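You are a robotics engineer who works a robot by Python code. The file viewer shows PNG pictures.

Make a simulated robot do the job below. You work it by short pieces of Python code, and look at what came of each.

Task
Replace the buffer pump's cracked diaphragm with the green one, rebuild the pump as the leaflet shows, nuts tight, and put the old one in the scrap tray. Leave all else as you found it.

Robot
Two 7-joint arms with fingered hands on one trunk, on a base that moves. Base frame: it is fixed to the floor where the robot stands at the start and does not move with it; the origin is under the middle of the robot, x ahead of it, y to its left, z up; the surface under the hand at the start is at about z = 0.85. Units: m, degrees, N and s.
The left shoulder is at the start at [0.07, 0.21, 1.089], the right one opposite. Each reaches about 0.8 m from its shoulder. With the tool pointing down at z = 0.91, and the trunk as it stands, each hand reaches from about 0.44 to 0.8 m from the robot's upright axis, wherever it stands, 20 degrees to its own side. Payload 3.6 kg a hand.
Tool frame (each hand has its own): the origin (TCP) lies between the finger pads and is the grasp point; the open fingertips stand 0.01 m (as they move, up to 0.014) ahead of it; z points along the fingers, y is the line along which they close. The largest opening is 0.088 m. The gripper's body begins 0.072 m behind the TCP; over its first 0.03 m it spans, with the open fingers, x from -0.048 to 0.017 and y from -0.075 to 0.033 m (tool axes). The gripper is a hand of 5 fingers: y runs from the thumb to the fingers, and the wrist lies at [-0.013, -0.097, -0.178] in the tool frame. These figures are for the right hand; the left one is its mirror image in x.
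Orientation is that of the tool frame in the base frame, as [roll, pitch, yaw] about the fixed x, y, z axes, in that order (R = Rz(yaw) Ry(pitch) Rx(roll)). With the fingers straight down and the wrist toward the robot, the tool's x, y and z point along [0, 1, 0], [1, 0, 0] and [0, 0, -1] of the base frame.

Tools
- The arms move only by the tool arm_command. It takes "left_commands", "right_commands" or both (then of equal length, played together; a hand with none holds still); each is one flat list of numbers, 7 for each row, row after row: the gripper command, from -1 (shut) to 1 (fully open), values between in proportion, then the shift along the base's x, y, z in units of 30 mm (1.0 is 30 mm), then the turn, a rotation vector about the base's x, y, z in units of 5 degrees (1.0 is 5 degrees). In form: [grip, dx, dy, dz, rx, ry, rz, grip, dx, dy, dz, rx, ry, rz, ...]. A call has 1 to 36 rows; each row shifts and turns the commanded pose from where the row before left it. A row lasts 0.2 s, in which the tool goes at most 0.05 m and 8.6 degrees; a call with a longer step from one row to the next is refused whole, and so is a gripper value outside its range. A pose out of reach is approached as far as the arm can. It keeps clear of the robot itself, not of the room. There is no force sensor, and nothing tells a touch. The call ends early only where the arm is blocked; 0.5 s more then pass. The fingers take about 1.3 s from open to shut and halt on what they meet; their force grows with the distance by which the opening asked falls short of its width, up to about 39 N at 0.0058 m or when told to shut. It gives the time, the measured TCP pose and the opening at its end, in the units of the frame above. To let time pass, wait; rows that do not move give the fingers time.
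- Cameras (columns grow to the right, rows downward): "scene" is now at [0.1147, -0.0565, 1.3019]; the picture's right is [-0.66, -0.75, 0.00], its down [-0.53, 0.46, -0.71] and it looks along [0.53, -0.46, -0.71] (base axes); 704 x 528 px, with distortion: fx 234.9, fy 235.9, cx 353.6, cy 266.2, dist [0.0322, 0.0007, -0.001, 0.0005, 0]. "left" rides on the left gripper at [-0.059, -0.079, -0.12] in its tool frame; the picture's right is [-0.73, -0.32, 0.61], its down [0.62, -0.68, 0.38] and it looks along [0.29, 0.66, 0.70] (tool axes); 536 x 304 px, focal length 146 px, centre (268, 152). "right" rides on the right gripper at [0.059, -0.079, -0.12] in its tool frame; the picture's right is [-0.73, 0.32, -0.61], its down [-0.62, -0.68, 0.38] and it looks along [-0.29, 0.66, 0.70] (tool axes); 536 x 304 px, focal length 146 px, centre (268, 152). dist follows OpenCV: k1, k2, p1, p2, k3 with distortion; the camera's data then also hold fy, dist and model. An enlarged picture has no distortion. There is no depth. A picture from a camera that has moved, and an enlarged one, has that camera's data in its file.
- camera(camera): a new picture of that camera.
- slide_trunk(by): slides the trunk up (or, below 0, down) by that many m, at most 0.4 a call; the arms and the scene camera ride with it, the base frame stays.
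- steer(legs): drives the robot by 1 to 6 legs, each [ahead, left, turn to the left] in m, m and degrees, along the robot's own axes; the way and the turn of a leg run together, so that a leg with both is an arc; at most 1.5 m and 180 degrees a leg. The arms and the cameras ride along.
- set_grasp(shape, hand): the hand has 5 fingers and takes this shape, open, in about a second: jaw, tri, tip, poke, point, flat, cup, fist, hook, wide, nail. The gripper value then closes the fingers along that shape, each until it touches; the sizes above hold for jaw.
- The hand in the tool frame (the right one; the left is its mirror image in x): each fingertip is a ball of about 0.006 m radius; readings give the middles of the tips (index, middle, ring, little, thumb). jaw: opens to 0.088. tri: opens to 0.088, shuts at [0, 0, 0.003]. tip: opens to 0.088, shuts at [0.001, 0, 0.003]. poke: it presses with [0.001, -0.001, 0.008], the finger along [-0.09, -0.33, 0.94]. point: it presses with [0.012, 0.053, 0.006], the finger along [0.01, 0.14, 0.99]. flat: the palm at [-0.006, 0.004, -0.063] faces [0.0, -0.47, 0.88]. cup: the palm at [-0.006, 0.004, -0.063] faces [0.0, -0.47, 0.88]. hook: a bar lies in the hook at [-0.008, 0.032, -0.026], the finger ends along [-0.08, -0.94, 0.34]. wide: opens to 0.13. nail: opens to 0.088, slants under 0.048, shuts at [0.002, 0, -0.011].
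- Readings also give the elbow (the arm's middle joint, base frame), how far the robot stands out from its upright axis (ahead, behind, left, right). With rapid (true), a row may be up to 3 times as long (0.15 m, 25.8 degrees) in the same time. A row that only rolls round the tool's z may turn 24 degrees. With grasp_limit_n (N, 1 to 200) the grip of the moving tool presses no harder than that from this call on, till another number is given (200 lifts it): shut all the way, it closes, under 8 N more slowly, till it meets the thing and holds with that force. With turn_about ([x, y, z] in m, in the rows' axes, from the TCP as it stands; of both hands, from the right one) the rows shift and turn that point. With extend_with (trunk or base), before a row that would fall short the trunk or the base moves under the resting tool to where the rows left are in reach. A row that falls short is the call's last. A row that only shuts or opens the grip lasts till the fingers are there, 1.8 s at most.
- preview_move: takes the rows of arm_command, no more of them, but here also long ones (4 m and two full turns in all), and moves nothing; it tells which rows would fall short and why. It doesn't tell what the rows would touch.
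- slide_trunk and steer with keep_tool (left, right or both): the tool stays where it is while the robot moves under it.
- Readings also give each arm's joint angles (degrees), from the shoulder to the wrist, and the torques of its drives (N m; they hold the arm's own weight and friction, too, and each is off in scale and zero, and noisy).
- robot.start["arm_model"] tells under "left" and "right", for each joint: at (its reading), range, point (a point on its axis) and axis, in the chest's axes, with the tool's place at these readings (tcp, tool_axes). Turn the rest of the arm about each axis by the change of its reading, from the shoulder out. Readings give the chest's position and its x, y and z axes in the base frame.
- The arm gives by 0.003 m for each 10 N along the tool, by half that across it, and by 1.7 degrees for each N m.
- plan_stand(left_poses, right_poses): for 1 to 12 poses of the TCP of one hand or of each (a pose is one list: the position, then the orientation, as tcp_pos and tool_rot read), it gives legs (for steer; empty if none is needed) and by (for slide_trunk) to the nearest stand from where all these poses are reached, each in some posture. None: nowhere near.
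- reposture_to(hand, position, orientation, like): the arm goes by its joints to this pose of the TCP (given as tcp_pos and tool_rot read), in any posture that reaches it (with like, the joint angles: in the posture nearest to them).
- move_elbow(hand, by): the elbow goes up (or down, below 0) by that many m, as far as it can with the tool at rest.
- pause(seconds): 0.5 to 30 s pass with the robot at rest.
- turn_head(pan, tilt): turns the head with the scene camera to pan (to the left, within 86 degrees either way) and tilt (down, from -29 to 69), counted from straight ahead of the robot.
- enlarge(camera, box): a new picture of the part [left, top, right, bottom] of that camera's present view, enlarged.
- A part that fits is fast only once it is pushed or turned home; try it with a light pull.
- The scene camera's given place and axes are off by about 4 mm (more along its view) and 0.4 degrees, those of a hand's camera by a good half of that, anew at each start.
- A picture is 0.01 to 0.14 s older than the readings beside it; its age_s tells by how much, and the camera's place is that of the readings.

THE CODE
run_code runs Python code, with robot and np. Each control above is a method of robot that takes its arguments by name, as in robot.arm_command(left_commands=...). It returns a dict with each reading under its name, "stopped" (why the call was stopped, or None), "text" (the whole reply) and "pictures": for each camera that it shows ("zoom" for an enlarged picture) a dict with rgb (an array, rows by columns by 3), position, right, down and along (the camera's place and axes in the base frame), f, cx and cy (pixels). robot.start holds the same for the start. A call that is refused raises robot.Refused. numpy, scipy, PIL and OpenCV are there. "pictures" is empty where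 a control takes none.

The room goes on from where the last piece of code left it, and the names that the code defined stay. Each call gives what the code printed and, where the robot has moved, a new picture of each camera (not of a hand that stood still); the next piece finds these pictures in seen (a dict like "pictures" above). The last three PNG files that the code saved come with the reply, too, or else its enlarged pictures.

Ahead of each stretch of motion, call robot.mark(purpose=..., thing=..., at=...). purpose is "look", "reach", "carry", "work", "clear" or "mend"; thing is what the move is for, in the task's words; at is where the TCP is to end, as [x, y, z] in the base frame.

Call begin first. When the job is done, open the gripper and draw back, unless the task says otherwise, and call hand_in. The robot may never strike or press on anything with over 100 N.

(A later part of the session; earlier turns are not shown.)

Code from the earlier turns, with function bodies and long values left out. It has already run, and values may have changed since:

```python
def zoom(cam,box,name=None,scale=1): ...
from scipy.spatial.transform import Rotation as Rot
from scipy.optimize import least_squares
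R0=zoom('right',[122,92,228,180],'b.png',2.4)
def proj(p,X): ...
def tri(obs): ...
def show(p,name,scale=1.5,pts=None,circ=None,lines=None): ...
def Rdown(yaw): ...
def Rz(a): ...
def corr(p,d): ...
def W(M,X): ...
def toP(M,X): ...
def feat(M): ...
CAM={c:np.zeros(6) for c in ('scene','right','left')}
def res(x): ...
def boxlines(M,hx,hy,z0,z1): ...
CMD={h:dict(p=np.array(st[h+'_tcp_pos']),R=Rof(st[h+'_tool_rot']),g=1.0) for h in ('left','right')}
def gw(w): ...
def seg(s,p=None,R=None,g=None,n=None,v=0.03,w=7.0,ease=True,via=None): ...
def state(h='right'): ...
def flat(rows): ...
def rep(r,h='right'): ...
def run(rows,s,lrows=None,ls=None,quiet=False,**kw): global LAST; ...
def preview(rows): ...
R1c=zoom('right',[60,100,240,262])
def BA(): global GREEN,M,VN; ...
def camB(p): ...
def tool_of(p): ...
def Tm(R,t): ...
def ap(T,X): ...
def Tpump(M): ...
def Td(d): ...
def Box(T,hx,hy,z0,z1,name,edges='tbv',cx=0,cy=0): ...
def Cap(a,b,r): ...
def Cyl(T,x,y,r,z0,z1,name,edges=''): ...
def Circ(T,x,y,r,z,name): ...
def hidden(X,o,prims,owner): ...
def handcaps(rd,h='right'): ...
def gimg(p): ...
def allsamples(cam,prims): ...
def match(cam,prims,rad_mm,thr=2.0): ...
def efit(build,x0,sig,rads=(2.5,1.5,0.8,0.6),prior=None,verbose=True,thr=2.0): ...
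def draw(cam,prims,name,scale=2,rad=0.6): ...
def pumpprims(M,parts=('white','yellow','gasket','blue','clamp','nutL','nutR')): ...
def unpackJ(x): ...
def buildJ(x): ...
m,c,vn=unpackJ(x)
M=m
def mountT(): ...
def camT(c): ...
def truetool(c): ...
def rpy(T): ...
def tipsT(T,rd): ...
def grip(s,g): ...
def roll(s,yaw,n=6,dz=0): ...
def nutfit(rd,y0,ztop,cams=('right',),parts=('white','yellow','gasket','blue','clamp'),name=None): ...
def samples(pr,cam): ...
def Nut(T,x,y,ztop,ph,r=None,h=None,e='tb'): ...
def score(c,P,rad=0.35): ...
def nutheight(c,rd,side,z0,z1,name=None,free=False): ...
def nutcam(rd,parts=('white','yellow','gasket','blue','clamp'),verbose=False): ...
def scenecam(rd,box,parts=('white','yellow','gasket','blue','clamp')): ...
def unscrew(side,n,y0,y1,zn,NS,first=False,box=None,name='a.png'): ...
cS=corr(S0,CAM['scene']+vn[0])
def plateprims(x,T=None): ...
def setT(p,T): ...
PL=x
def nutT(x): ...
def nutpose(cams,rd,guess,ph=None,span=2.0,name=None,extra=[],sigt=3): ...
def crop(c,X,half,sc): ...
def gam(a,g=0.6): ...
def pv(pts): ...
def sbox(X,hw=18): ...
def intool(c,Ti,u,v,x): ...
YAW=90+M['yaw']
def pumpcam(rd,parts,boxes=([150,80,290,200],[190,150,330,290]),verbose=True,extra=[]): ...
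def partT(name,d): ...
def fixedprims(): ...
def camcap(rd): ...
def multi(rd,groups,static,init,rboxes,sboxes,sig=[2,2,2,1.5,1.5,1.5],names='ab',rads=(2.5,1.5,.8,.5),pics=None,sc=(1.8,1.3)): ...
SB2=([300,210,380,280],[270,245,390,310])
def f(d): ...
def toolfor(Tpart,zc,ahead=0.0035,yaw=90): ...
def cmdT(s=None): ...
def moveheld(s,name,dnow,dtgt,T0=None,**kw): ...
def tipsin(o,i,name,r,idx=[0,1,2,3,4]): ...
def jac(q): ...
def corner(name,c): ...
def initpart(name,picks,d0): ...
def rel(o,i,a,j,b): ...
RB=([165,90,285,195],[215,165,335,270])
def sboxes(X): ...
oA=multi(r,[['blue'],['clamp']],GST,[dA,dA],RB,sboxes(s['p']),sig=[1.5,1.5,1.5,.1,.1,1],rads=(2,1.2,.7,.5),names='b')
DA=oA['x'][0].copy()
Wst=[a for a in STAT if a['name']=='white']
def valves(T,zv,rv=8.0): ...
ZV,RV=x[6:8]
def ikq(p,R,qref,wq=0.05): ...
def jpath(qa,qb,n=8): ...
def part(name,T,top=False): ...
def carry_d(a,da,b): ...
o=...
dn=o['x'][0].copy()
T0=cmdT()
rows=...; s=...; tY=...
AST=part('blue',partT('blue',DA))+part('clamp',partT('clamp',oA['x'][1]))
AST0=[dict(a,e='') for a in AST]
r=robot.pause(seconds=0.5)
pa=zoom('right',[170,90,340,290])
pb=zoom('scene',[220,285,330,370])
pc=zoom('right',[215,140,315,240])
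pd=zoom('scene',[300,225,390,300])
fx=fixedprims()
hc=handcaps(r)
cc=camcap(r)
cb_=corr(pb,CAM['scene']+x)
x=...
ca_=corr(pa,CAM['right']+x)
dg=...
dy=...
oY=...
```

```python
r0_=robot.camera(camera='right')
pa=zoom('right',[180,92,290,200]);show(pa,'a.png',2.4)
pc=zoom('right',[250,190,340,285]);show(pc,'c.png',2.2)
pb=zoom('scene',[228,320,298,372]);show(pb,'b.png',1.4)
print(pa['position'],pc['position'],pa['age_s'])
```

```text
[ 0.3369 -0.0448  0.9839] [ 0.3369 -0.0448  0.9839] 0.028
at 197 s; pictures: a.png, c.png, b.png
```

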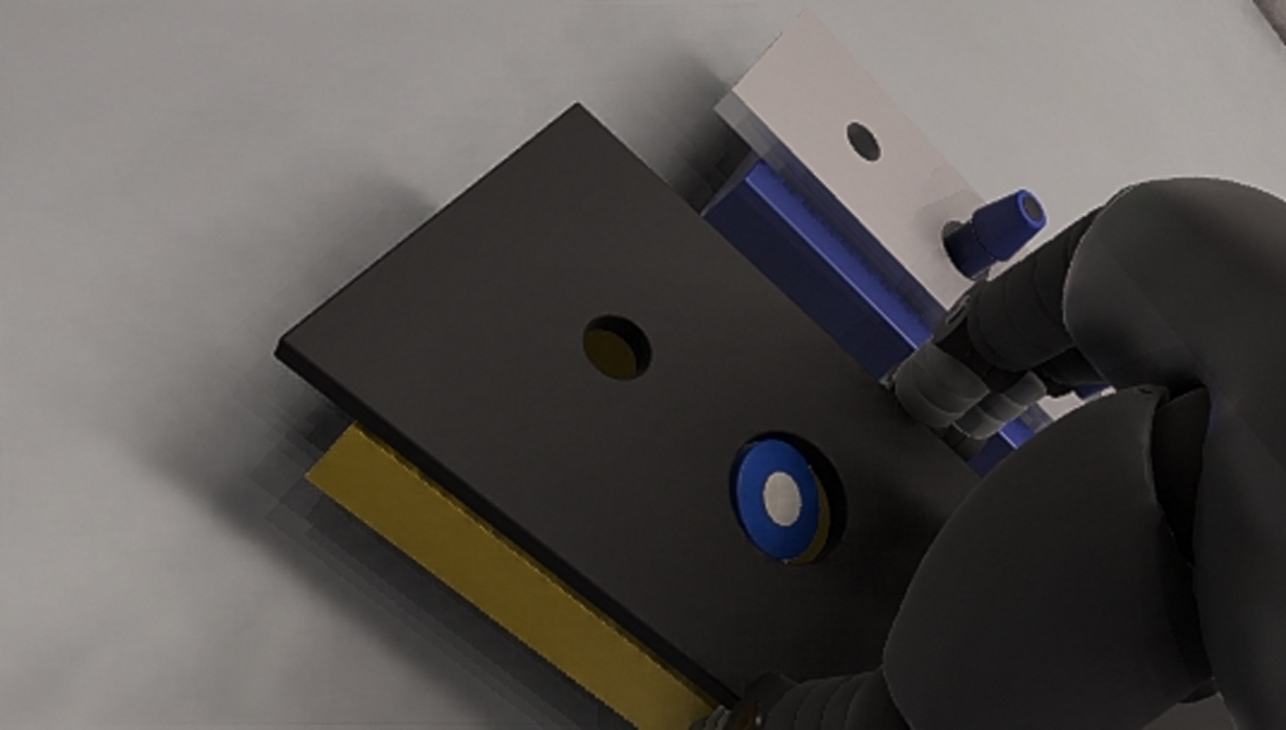

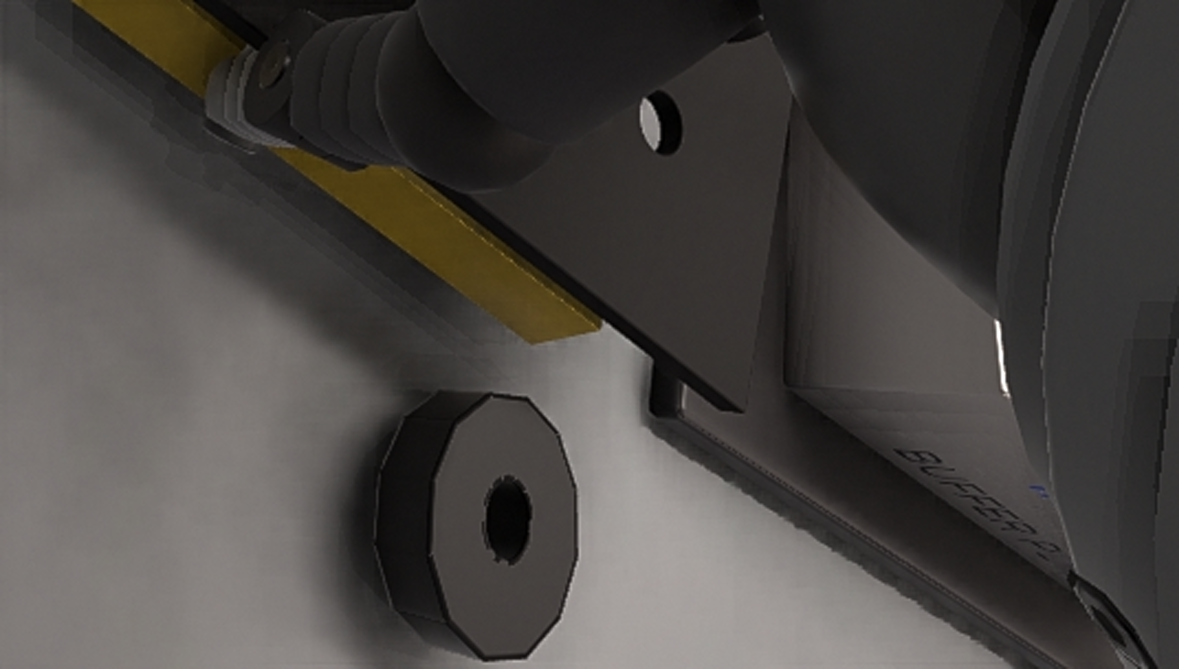

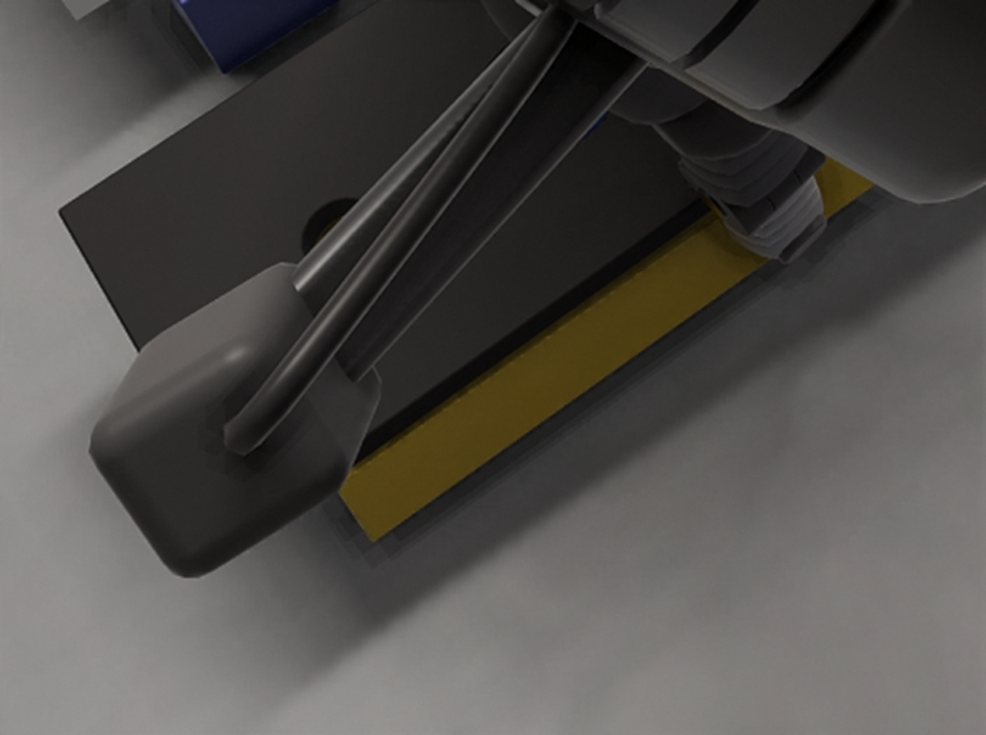

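```python
TAb=partT('blue',DA);TAc=partT('clamp',oA['x'][1]);Tp=Tpump(M)
mm=lambda *a:np.array(a)/1000
def f(x):
    A=corr(pa,CAM['right']+x[:6]);C=corr(pc,CAM['right']+x[:6]);B=corr(pb,CAM['scene']+x[6:12]);Ty=partT('yellow',x[12:18]);Tg=partT('gasket',x[18:24])
    L=[(A,2.4,TAc,corner('clamp','FL'),729,91),(A,2.4,TAc,corner('clamp','FLu'),714,107),(A,2.4,TAc,corner('clamp','BL'),803,9),(A,2.4,TAc,mm(0,M['s'],M['zc']),863,141),(A,2.4,TAb,mm(0,M['n'],M['zn']),1031,208),(A,2.4,TAb,corner('blue','FL'),748,175),
    (A,2.4,Tg,corner('gasket','BL'),578,102),(A,2.4,Tg,corner('gasket','FL'),282,338),(A,2.4,Tg,corner('gasket','FLu'),274,354),(A,2.4,Tg,mm(0,M['s'],M['zg']),617,347),(A,2.4,Tg,mm(0,M['n'],M['zg']),787,496),
    (A,2.4,Ty,corner('yellow','FLu'),305,476),(A,2.4,Ty,mm(0,M['n'],ZV),782,499),(C,2.2,Ty,corner('yellow','FRu'),532,345),(C,2.2,Ty,corner('yellow','FR'),601,329),(C,2.2,Tg,corner('gasket','FR'),745,411),(C,2.2,Tg,mm(0,-M['s'],M['zg']),661,122),
    (C,2.2,Tp,mm(-33.5,68.7,M['zb']),1006,395),(C,2.2,Tp,mm(PL[0],PL[2],PL[4]),681,415),
    (B,1.4,Tg,corner('gasket','BL'),61,210),(B,1.4,Ty,corner('yellow','FLu'),373,542),(B,1.4,TAb,corner('blue','FLu'),224,73),(B,1.4,TAc,corner('clamp','FLu'),77,20)]
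    return np.r_[np.concatenate([proj(c,ap(T,X))[0]-np.array([u,v])/sc for c,sc,T,X,u,v in L]),x[:12]/np.array([1,1,1,.1,.1,.1]*2)]
s_=least_squares(f,np.r_[np.zeros(12),dy,dg],loss='soft_l1');print(s_.x.reshape(-1,6).round(2));print(s_.fun[:-12].reshape(-1,2).round(1).tolist())
oY['x']=s_.x[12:].reshape(2,6);oY['T']=truetool(corr(pa,CAM['right']+s_.x[:6]));print(oY['T'][:3,3])
tipsin(oY,0,'yellow',r,[0,1,4]);tipsin(oY,1,'gasket',r,[0,1,4]);rel(oY,0,'yellow',1,'gasket')
print([ (c,round(ap(partT('yellow',oY['x'][0]),corner('yellow',c))[0,2]*1000-852.2,1)) for c in ('FLu','FRu','BLu','BRu')])
```

```text
[[  3.17  -0.31  -0.56   0.03   0.07  -0.05]
 [ -0.65  -0.29   0.23  -0.    -0.05  -0.01]
 [-22.12 202.99 -56.93   2.77   6.42  -1.83]
 [-20.5  199.61 -50.47  -4.21  -3.25  -4.82]]
[[1.3, -0.8], [0.0, 0.3], [1.8, -1.5], [0.3, 0.3], [-0.6, 0.5], [-1.6, 0.9], [0.2, 0.9], [-0.4, 0.1], [0.2, 0.2], [0.3, -0.0], [0.9, -0.4], [-0.6, 0.6], [-0.9, -5.6], [-2.9, -0.8], [1.4, 2.3], [0.0, 0.8], [-0.7, -0.9], [1.0, -0.1], [0.2, -3.7], [-0.4, 0.1], [0.1, -1.1], [-0.0, 1.4], [0.2, -0.2]]
[ 0.425  -0.1074  0.8733]
tips in yellow [[28.7, 6.6, 4.7], [29.9, -7.4, 6.9], [-27.6, 5.1, -1.7]]
tips in gasket [[25.9, 12.2, -15.0], [28.1, -1.8, -14.8], [-30.5, 7.8, -12.0]]
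gasket rel to yellow [-0.09 -2.58  6.69] [-6.65 -9.84 -3.15]
[('FLu', np.float64(14.5)), ('FRu', np.float64(8.4)), ('BLu', np.float64(8.1)), ('BRu', np.float64(2.1))]
at 197 s; pictures: none, as the robot has not moved
```

```python
s=state();rows=seg(s,s['p']+[-0.001,-0.003,-0.005],n=3);preview(rows)
robot.mark(purpose='mend',thing='yellow valve plate with valves and gasket',at=[float(a) for a in s['p']])
r=run(rows,s);print(r['right_fingertips'],r['right_joint torques'])
pa=zoom('right',[170,90,340,290]);show(pa,'a.png',2.4)
```

```text
every row is in reach
right fingertips at the last pose, as now bent (base frame): [[0.449, -0.107, 0.859], [0.451, -0.116, 0.86], [0.419, -0.128, 0.918], [0.418, -0.138, 0.923], [0.393, -0.11, 0.859]]
t=197.9 right p=[ 0.4267 -0.1084  0.8702] err=[3.3 0.2 7.9] rot=[176.8, 2.7, 93.2] rerr=[ 0.45 -1.5  -0.3 ] w=0.028 q=[-61 146  50 138  46 -69 112] stop=None
[[0.0081, 0.0235, 0.0038], [-0.0025, 0.0286, 0.0045], [-0.0209, -0.0047, -0.0553], [-0.031, -0.0052, -0.059], [-0.0108, -0.0299, 0.0013]] [2.85, 2.14, -1.3, 1.32, 1.52, 0.41, -0.31]
at 198 s; pictures: scene, a.png
```

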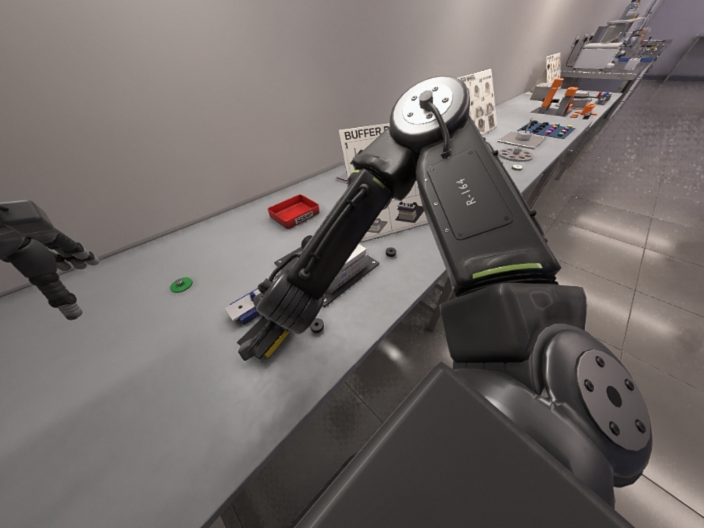

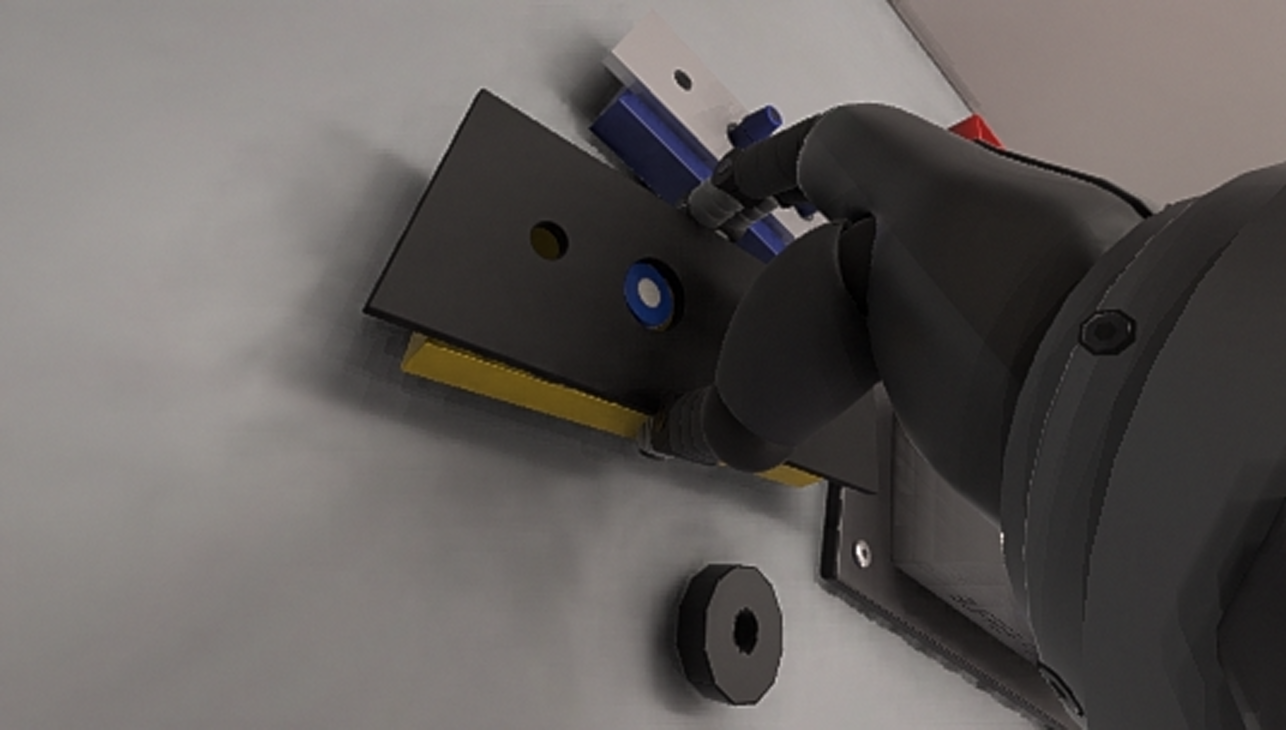

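```python
J=jac(r['right_joint angles']);dt=np.array(r['right_joint torques'])-np.array([5.92,3.06,2.4,-0.18,0.2,0.33,-0.02])
print(J.round(3));w=np.array([.5,.6,.3,.4,.1,.1,.05])
Fq=np.linalg.lstsq(J[:3].T/w[:,None],dt/w,rcond=None)[0];print('force by hand on world',Fq,(J[:3].T@Fq-dt).round(2))
Fq=np.linalg.lstsq(J.T/w[:,None],dt/w,rcond=None)[0];print('wrench',Fq,(J.T@Fq-dt).round(2))
print(r['text'])
pb=zoom('scene',[215,265,335,375]);show(pb,'b.png',1.5)
pl=zoom('left',[330,120,536,304]);show(pl,'c.png',2)
pc=zoom('right',[250,170,340,265]);show(pc,'a.png',2.2)
```

```text
[[ 0.216 -0.092  0.078 -0.393 -0.138 -0.083  0.008]
 [ 0.001  0.204  0.301  0.074 -0.073  0.179  0.031]
 [ 0.354 -0.051  0.272 -0.074 -0.09  -0.041  0.007]
 [ 0.    -0.485  0.728 -0.056 -0.087  0.68   0.65 ]
 [-1.     0.002 -0.554  0.54   0.836  0.447 -0.003]
 [ 0.002  0.874  0.405  0.84  -0.543  0.58  -0.76 ]]
force by hand on world [-2.8032 -3.3939 -8.3009] [-0.48  0.91  0.2  -0.04  0.07 -0.11  0.11]
wrench [-2.4346 -8.2394 -6.4117  0.8305  0.2911  0.6792] [-0.02 -0.02  0.01 -0.   -0.   -0.   -0.  ]
time: 197.9
left_tcp_pos: [0.5093, 0.0754, 1.063]
left_tool_rot: [179.9, -0.2, 79.3]
left_grip_width: 0.0877
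left_shape: jaw
left_fingertips: [[-0.0045, 0.0488, 0.0019], [0.009, 0.0497, 0.0032], [0.023, 0.0494, 0.0001], [0.0354, 0.0478, -0.0154], [0.0002, -0.0499, 0.0015]]
left_joint angles: [131.0, 35.8, -111.0, 110.6, 88.5, -65.3, 65.5]
left_joint torques: [11.27, 2.02, 5.25, -2.77, -0.38, 0.34, 0.18]
left_elbow: [0.2774, 0.3689, 1.2545]
right_tcp_pos: [0.4267, -0.1084, 0.8702]
right_tool_rot: [176.8, 2.7, 93.2]
right_grip_width: 0.028
right_shape: tri
right_fingertips: [[0.0081, 0.0235, 0.0038], [-0.0025, 0.0286, 0.0045], [-0.0209, -0.0047, -0.0553], [-0.031, -0.0052, -0.059], [-0.0108, -0.0299, 0.0013]]
right_joint angles: [-61.1, 146.3, 49.7, 138.2, 46.3, -69.3, 112.2]
right_joint torques: [2.85, 2.14, -1.3, 1.32, 1.52, 0.41, -0.31]
right_elbow: [0.3147, -0.3619, 1.2055]
right joints allow a turn about the tool's z of: [0.0, -50.0]
trunk travel left (down, up): [-0.626, 0.314]
robot x, y, heading: [0.0003, 0.0007, -0.1]
stands out: [0.575, 0.267, 0.434, 0.44]
chest position: [0.0025, -0.0026, 1.0891]
chest axes: [[1.0, -0.0001, -0.0021], [0.0001, 1.0, 0.003], [0.0021, -0.003, 1.0]]
head pan, tilt: [-41.1, 44.8]
at 198 s; pictures: b.png, c.png, a.png
```

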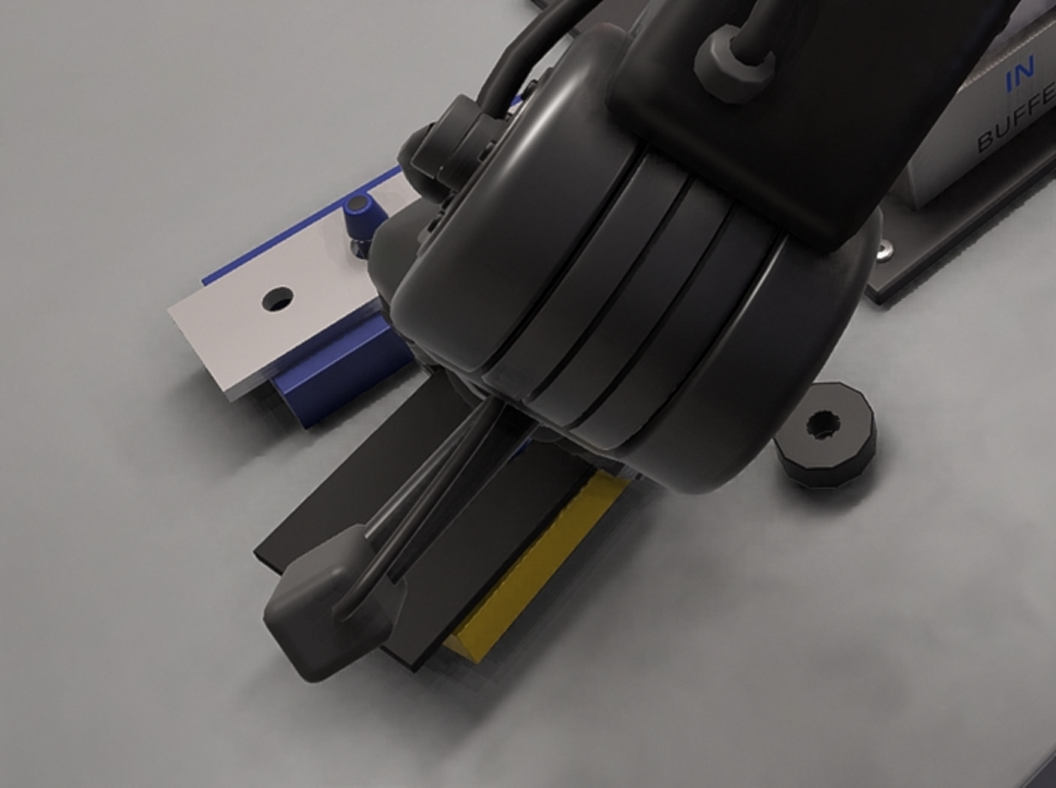

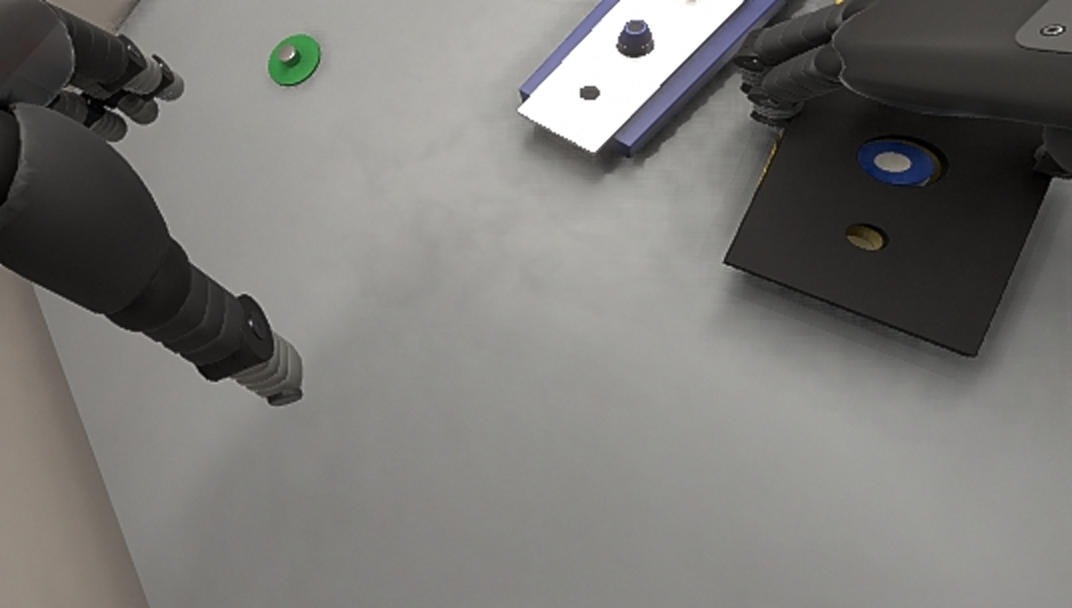

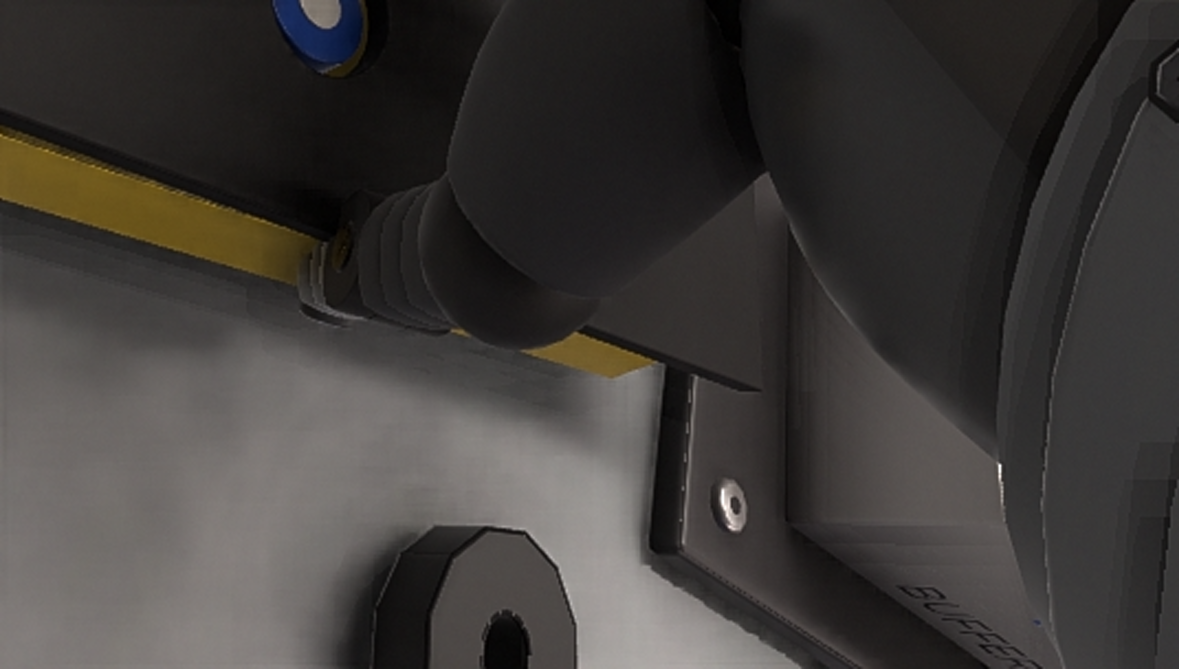

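```python
s=state();s['g']=gw(0.05);rows=seg(s,s['p']+[0,0,0.004],n=1)+[[s['g'],0,0,0,0,0,0]]+grip(s,gw(0.066))
r=run(rows,s);print(r['right_fingertips'],r['right_joint torques'])
pa=zoom('right',[170,90,340,290]);show(pa,'a.png',2.4)
pl=zoom('left',[400,100,536,270]);show(pl,'c.png',2)
```

```text
t=199.8 right p=[ 0.4245 -0.1097  0.8667] err=[ 1.1 -1.1  0.4] rot=[178.0, 2.9, 93.1] rerr=[ 0.18 -0.31 -0.46] w=0.0678 q=[-61 146  49 138  47 -69 111] stop=None
[[0.0074, 0.0404, 0.0018], [-0.0068, 0.0413, 0.0035], [-0.0212, -0.0062, -0.0473], [-0.0297, -0.0071, -0.0523], [-0.0003, -0.0396, 0.0023]] [8.25, 2.21, 3.27, -0.47, -0.17, -0.1, -0.07]
at 200 s; pictures: scene, right, a.png, c.png
```

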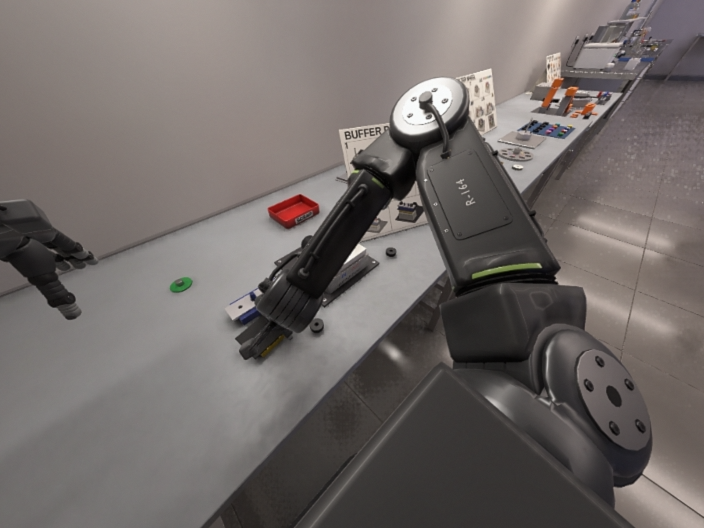

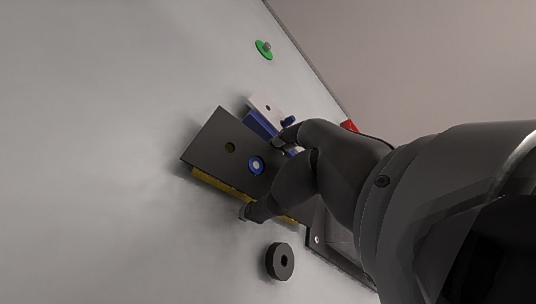

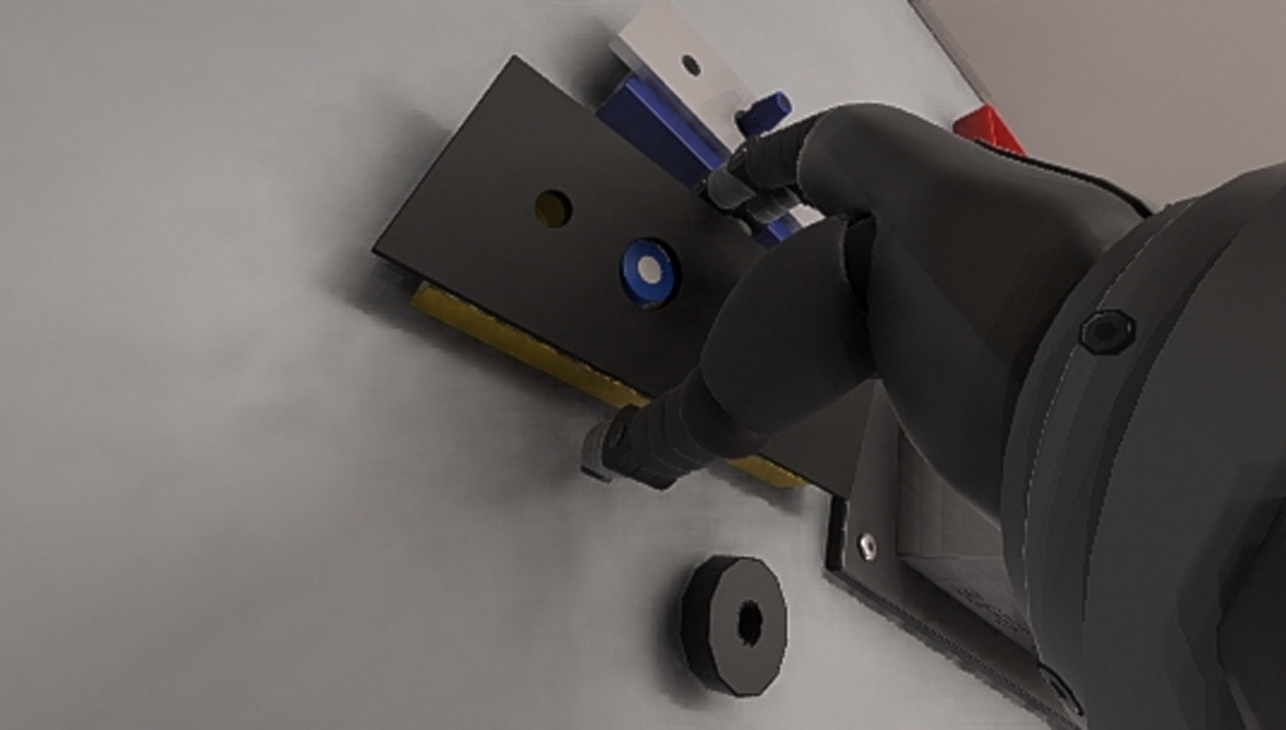

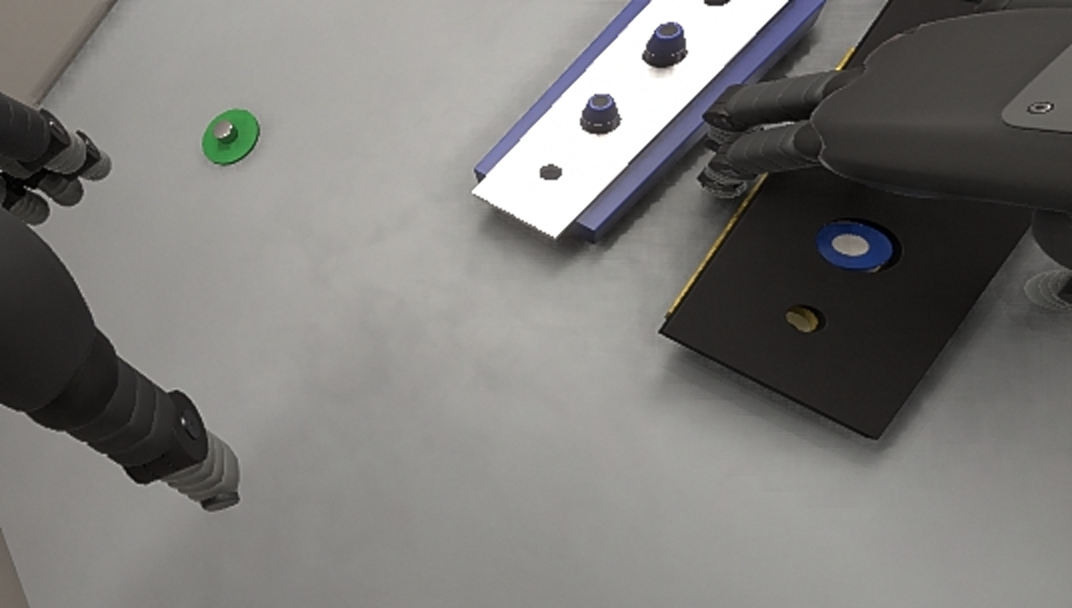

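```python
def motor(x):
    Ty=Tpump(M)@Tm(Rot.from_euler('y',90,degrees=True).as_matrix(),[0,0,x[0]/1000]);return [Cyl(Ty,0,0,x[1],34,x[2],'motor','ts')]
pp=[dict(a,e='') for a in pumpprims(M) if a['name']!='motor']
vs=[cS,corr(R1c,CAM['right']+vn[2]),corr(R0,CAM['right']+vn[1])]
best=max((sum(score(c,pp+motor([z,rr,L]),0.8) for c in vs),z,rr,L) for z in np.arange(876,890,2) for rr in (17,18.5,20,21.5,23) for L in (110,114,118,122,126,130,134));print(best)
x,sd=efit(lambda x:[(c,pp+motor(x)) for c in vs],best[1:],[3,3,3],rads=(1.5,1,.6));print(x,sd);MOT=x
draw(cS,pp+motor(x),'a.png',1.2)
```

```text
(79, np.int64(884), 23, 130)
n [20, 34, 26] rms 0.58
[883.5191  23.3586 131.1296] [0.2847 0.1112 0.335 ]
at 200 s; pictures: a.png
```

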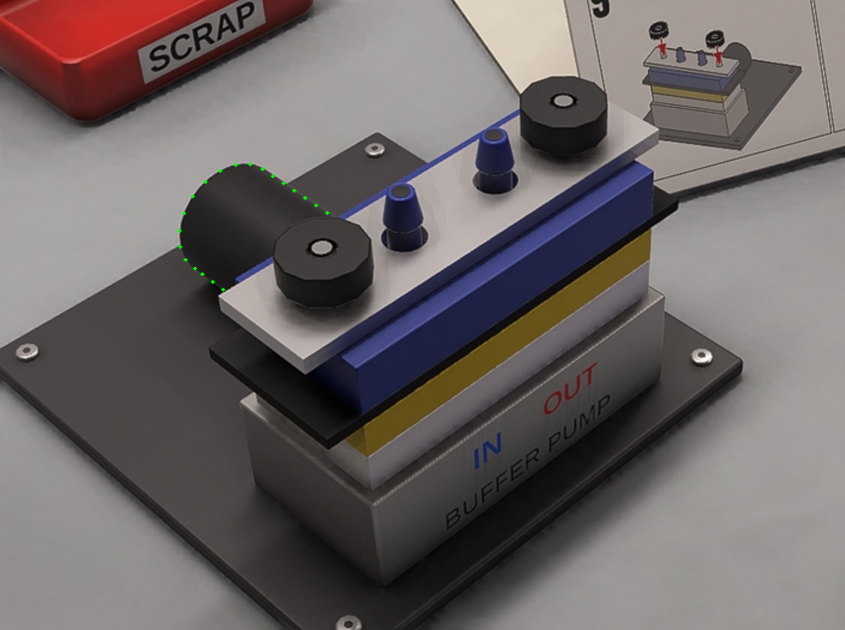

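```python
pW=W(M,[0,3.2,914.6])[0]
s=state();p0=s['p'].copy()
rows=seg(s,[pW[0],pW[1],0.99],Rdown(YAW+0.3),via=[p0+[0,0,0.12],[0.44,-0.14,1.02],[0.458,-0.27,1.02]],v=0.028)
robot.mark(purpose='reach',thing='white plate',at=[float(a) for a in pW])
r=run(rows,s)
pY1=zoom('scene',[238,290,322,360]);show(pY1,'a.png',1.6)
pY2=zoom('right',[20,30,190,190]);show(pY2,'b.png',2.4)
p=zoom('scene',[305,235,365,280]);show(p,'c.png',1.4)
```

```text
t=203.4 right p=[ 0.4583 -0.3068  0.9892] err=[-1.2 -2.3 -0.8] rot=[179.7, -0.2, 94.7] rerr=[ 0.22 -0.28 -0.35] w=0.066 q=[-33 102  44 127  79 -64  45] stop=None
at 203 s; pictures: scene, right, a.png, b.png, c.png
```

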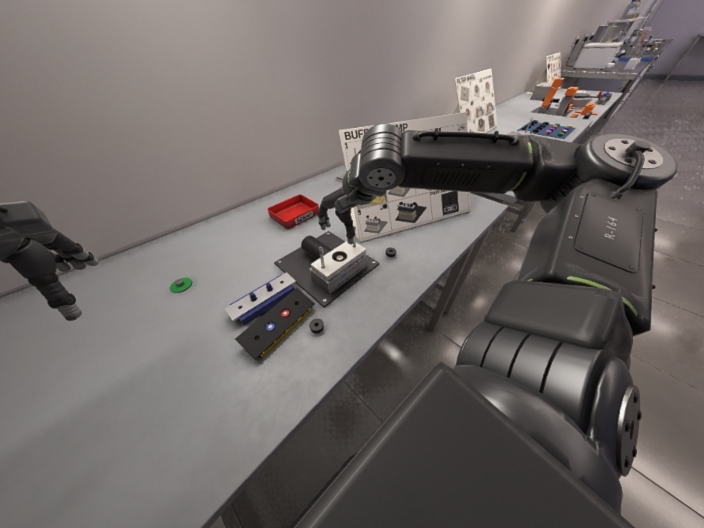

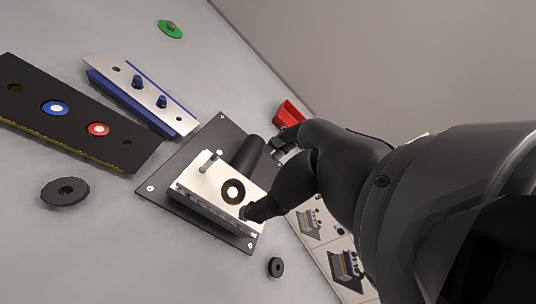

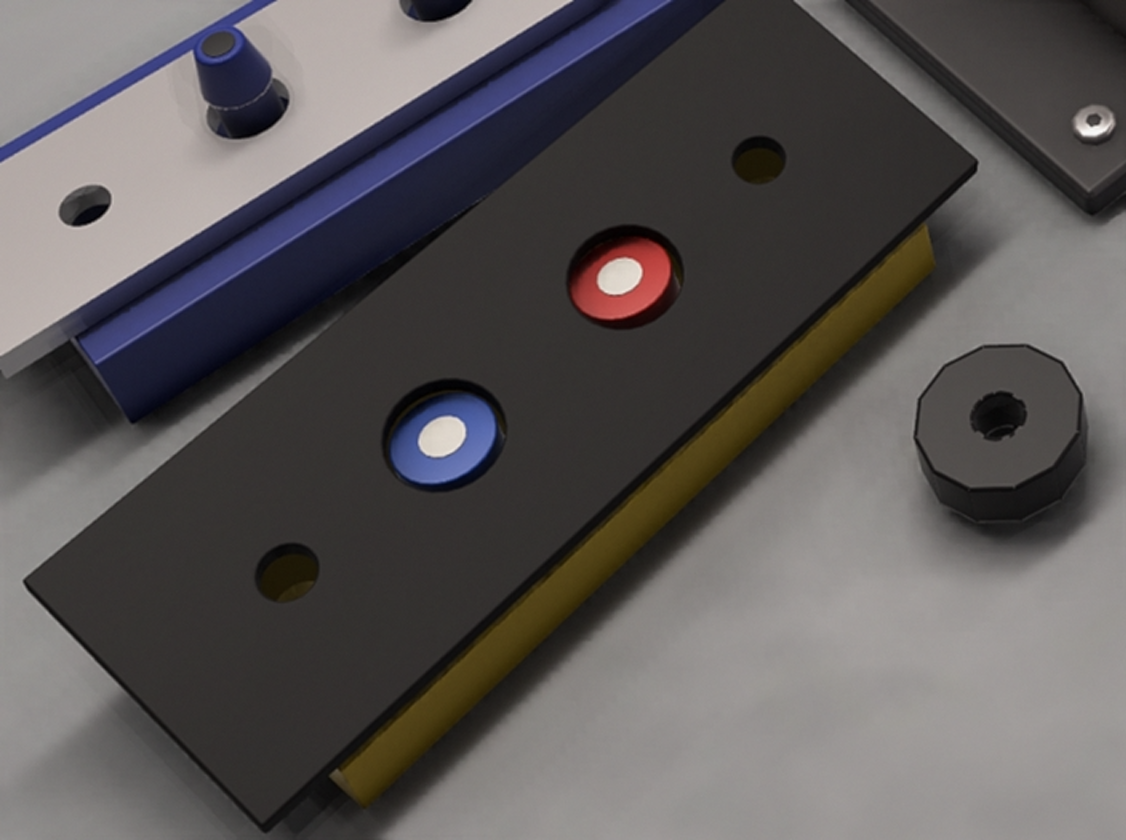

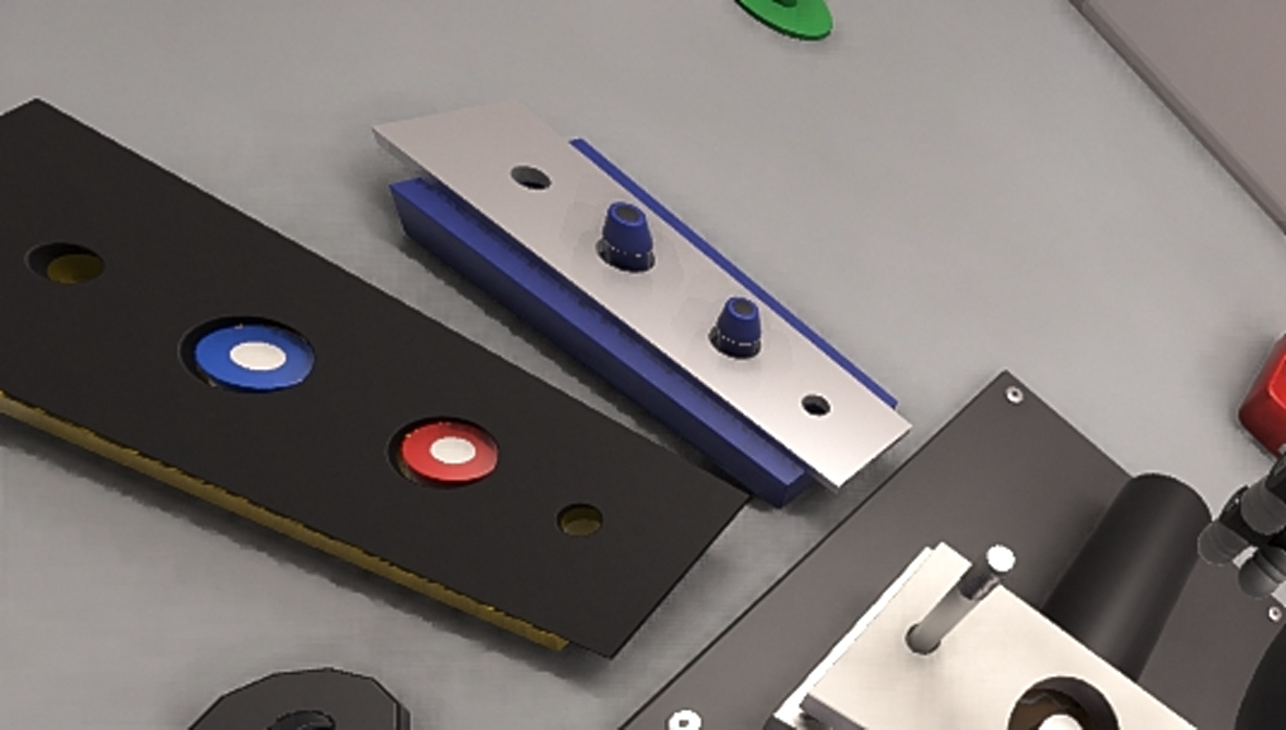

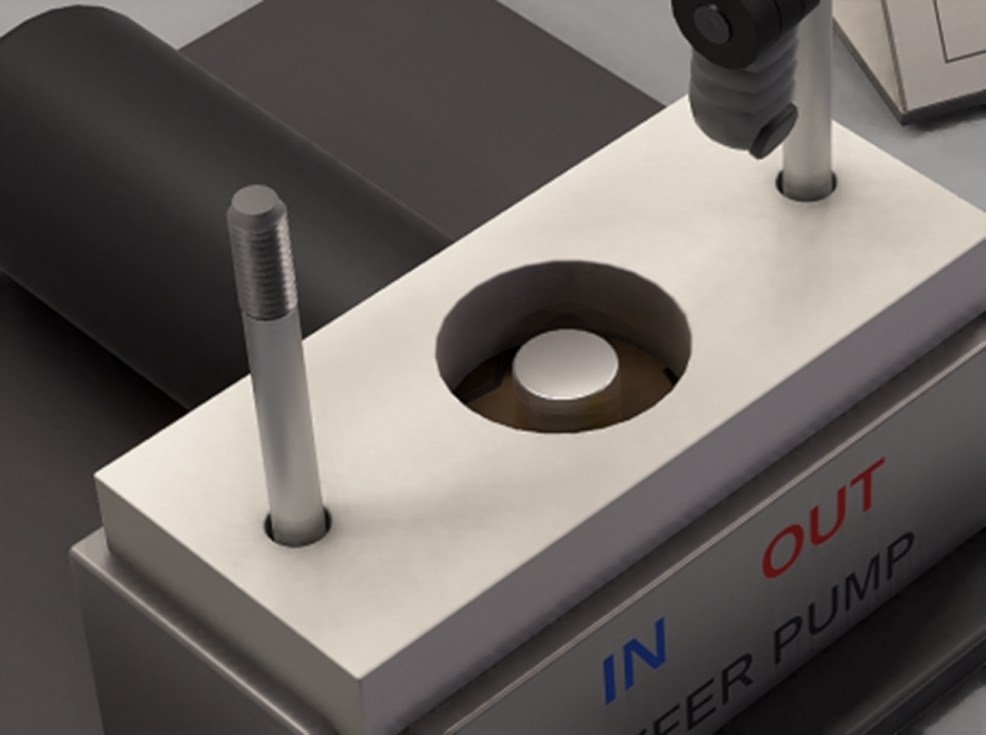

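```python
pY3=zoom('scene',[270,225,390,310]);pY4=zoom('right',[130,100,290,260]);hc=handcaps(r);cc=camcap(r);fx=fixedprims()
xs,sd=efit(lambda x:[(corr(q,CAM['scene']+x),AST+fx+Wst+hc+cc) for q in (pY3,)],np.zeros(6),[.7,.7,.7,.08,.08,.08],rads=(2,1,.6))
xr,sd=efit(lambda x:[(corr(q,CAM['right']+x),AST+fx+Wst+hc) for q in (pY2,pY4)],np.zeros(6),[.7,.7,.7,.08,.08,.08],rads=(2,1,.6));print(xs,xr)
A_=corr(pY1,CAM['scene']+xs);B_=corr(pY2,CAM['right']+xr)
dg=initpart('gasket',[(A_,1.6,'BL',24,580),(A_,1.6,'FL',265,822),(A_,1.6,'FR',978,160),(B_,2.4,'BL',37,98),(B_,2.4,'BR',751,495),(B_,2.4,'FR',612,655)],[tY[0],tY[1],-58,0,-10,10])
def f(d):
    T=partT('yellow',[d[0],d[1],-65.2,0,0,d[2]]);return np.concatenate([proj(c,ap(T,corner('yellow',k)))[0]-np.array([u,v])/sc for c,sc,k,u,v in [(A_,1.6,'FLu',366,807),(A_,1.6,'FL',342,772),(A_,1.6,'FRu',936,265),(B_,2.4,'FRu',561,650)]])
s_=least_squares(f,[tY[0],tY[1],10]);print(s_.x,s_.fun.round(1));DY=np.array([s_.x[0],s_.x[1],-65.2,0,0,s_.x[2]])
rel(dict(x=[DY,dg]),0,'yellow',1,'gasket')
Ti=np.linalg.inv(partT('yellow',DY))
for a,b in [((442,436),(258,356)),((620,276),(452,450))]:
    X,e=tri([(A_,a[0]/1.6,a[1]/1.6),(B_,b[0]/2.4,b[1]/2.4)]);print('valve top',(ap(Ti,X)[0]*1000).round(1),e)
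print('ZV',ZV)
s=state();s['g']=gw(0.063);rows=seg(s,pW-np.array([0.0008,-0.001,0.0005]),n=7)
r=run(rows,s);print(r['right_fingertips'],r['right_joint torques'])
o=multi(r,[['white']],[],[[0,0,0,0,0,0]],RB,SB2,sig=[.5,.5,.1,.1,.1,.3],rads=(2,1.3,.8,.5),names='ab');tipsin(o,0,'white',r,[0,1,4])
```

```text
n [289] rms 0.84
n [405, 309] rms 0.83
[-0.212  -0.3509 -0.7519 -0.0061 -0.0142  0.083 ] [ 1.2185  0.2533 -0.6963 -0.0076  0.0742  0.1897]
gasket init [-15.07 193.91 -58.92   1.92 -12.18   7.17] res 1.3
[-14.8554 194.4765   7.0069] [ 0.5  1.9 -0.6 -1.8 -0.1 -0.1  0.2  0.5]
gasket rel to yellow [-0.29 -0.53  6.28] [  1.17 -12.27   0.19]
valve top [  0.3  19.5 941.6] [0.03, 0.03]
valve top [  0.6 -20.1 942. ] [0.05, 0.05]
ZV 941.8352834206856
t=205.4 right p=[ 0.4608 -0.3048  0.9142] err=[ 2.1 -1.3  0.1] rot=[179.4, -0.1, 94.5] rerr=[ 0.15 -0.59 -0.55] w=0.0628 q=[-43 101  40 129  65 -56  52] stop=None
[[0.0067, 0.0377, 0.0036], [-0.008, 0.0365, 0.0029], [-0.0212, -0.0062, -0.0473], [-0.0297, -0.0071, -0.0523], [0.0001, -0.0382, 0.0025]] [3.55, 10.17, 2.63, -0.57, 0.03, 0.07, -0.02]
n [113, 44, 125, 174] rms 0.75
true tool [ 0.4609 -0.3048  0.9152] [179.39  -0.15  94.55] d [ 2.2 -1.3  1.1] cams [ 0.28 -0.39 -0.45 -0.02  0.03 -0.03 -0.19  0.07  0.17  0.02 -0.   -0.01]
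['white'] [-0.26  0.12 -0.03  0.09 -0.02  0.11] sd [0.1  0.08 0.09 0.07 0.09 0.08]
tips in white [[39.4, 9.2, 2.1], [38.1, -5.5, 2.8], [-36.5, 3.0, 2.4]]
at 205 s; pictures: scene, right, a.png, b.png
```

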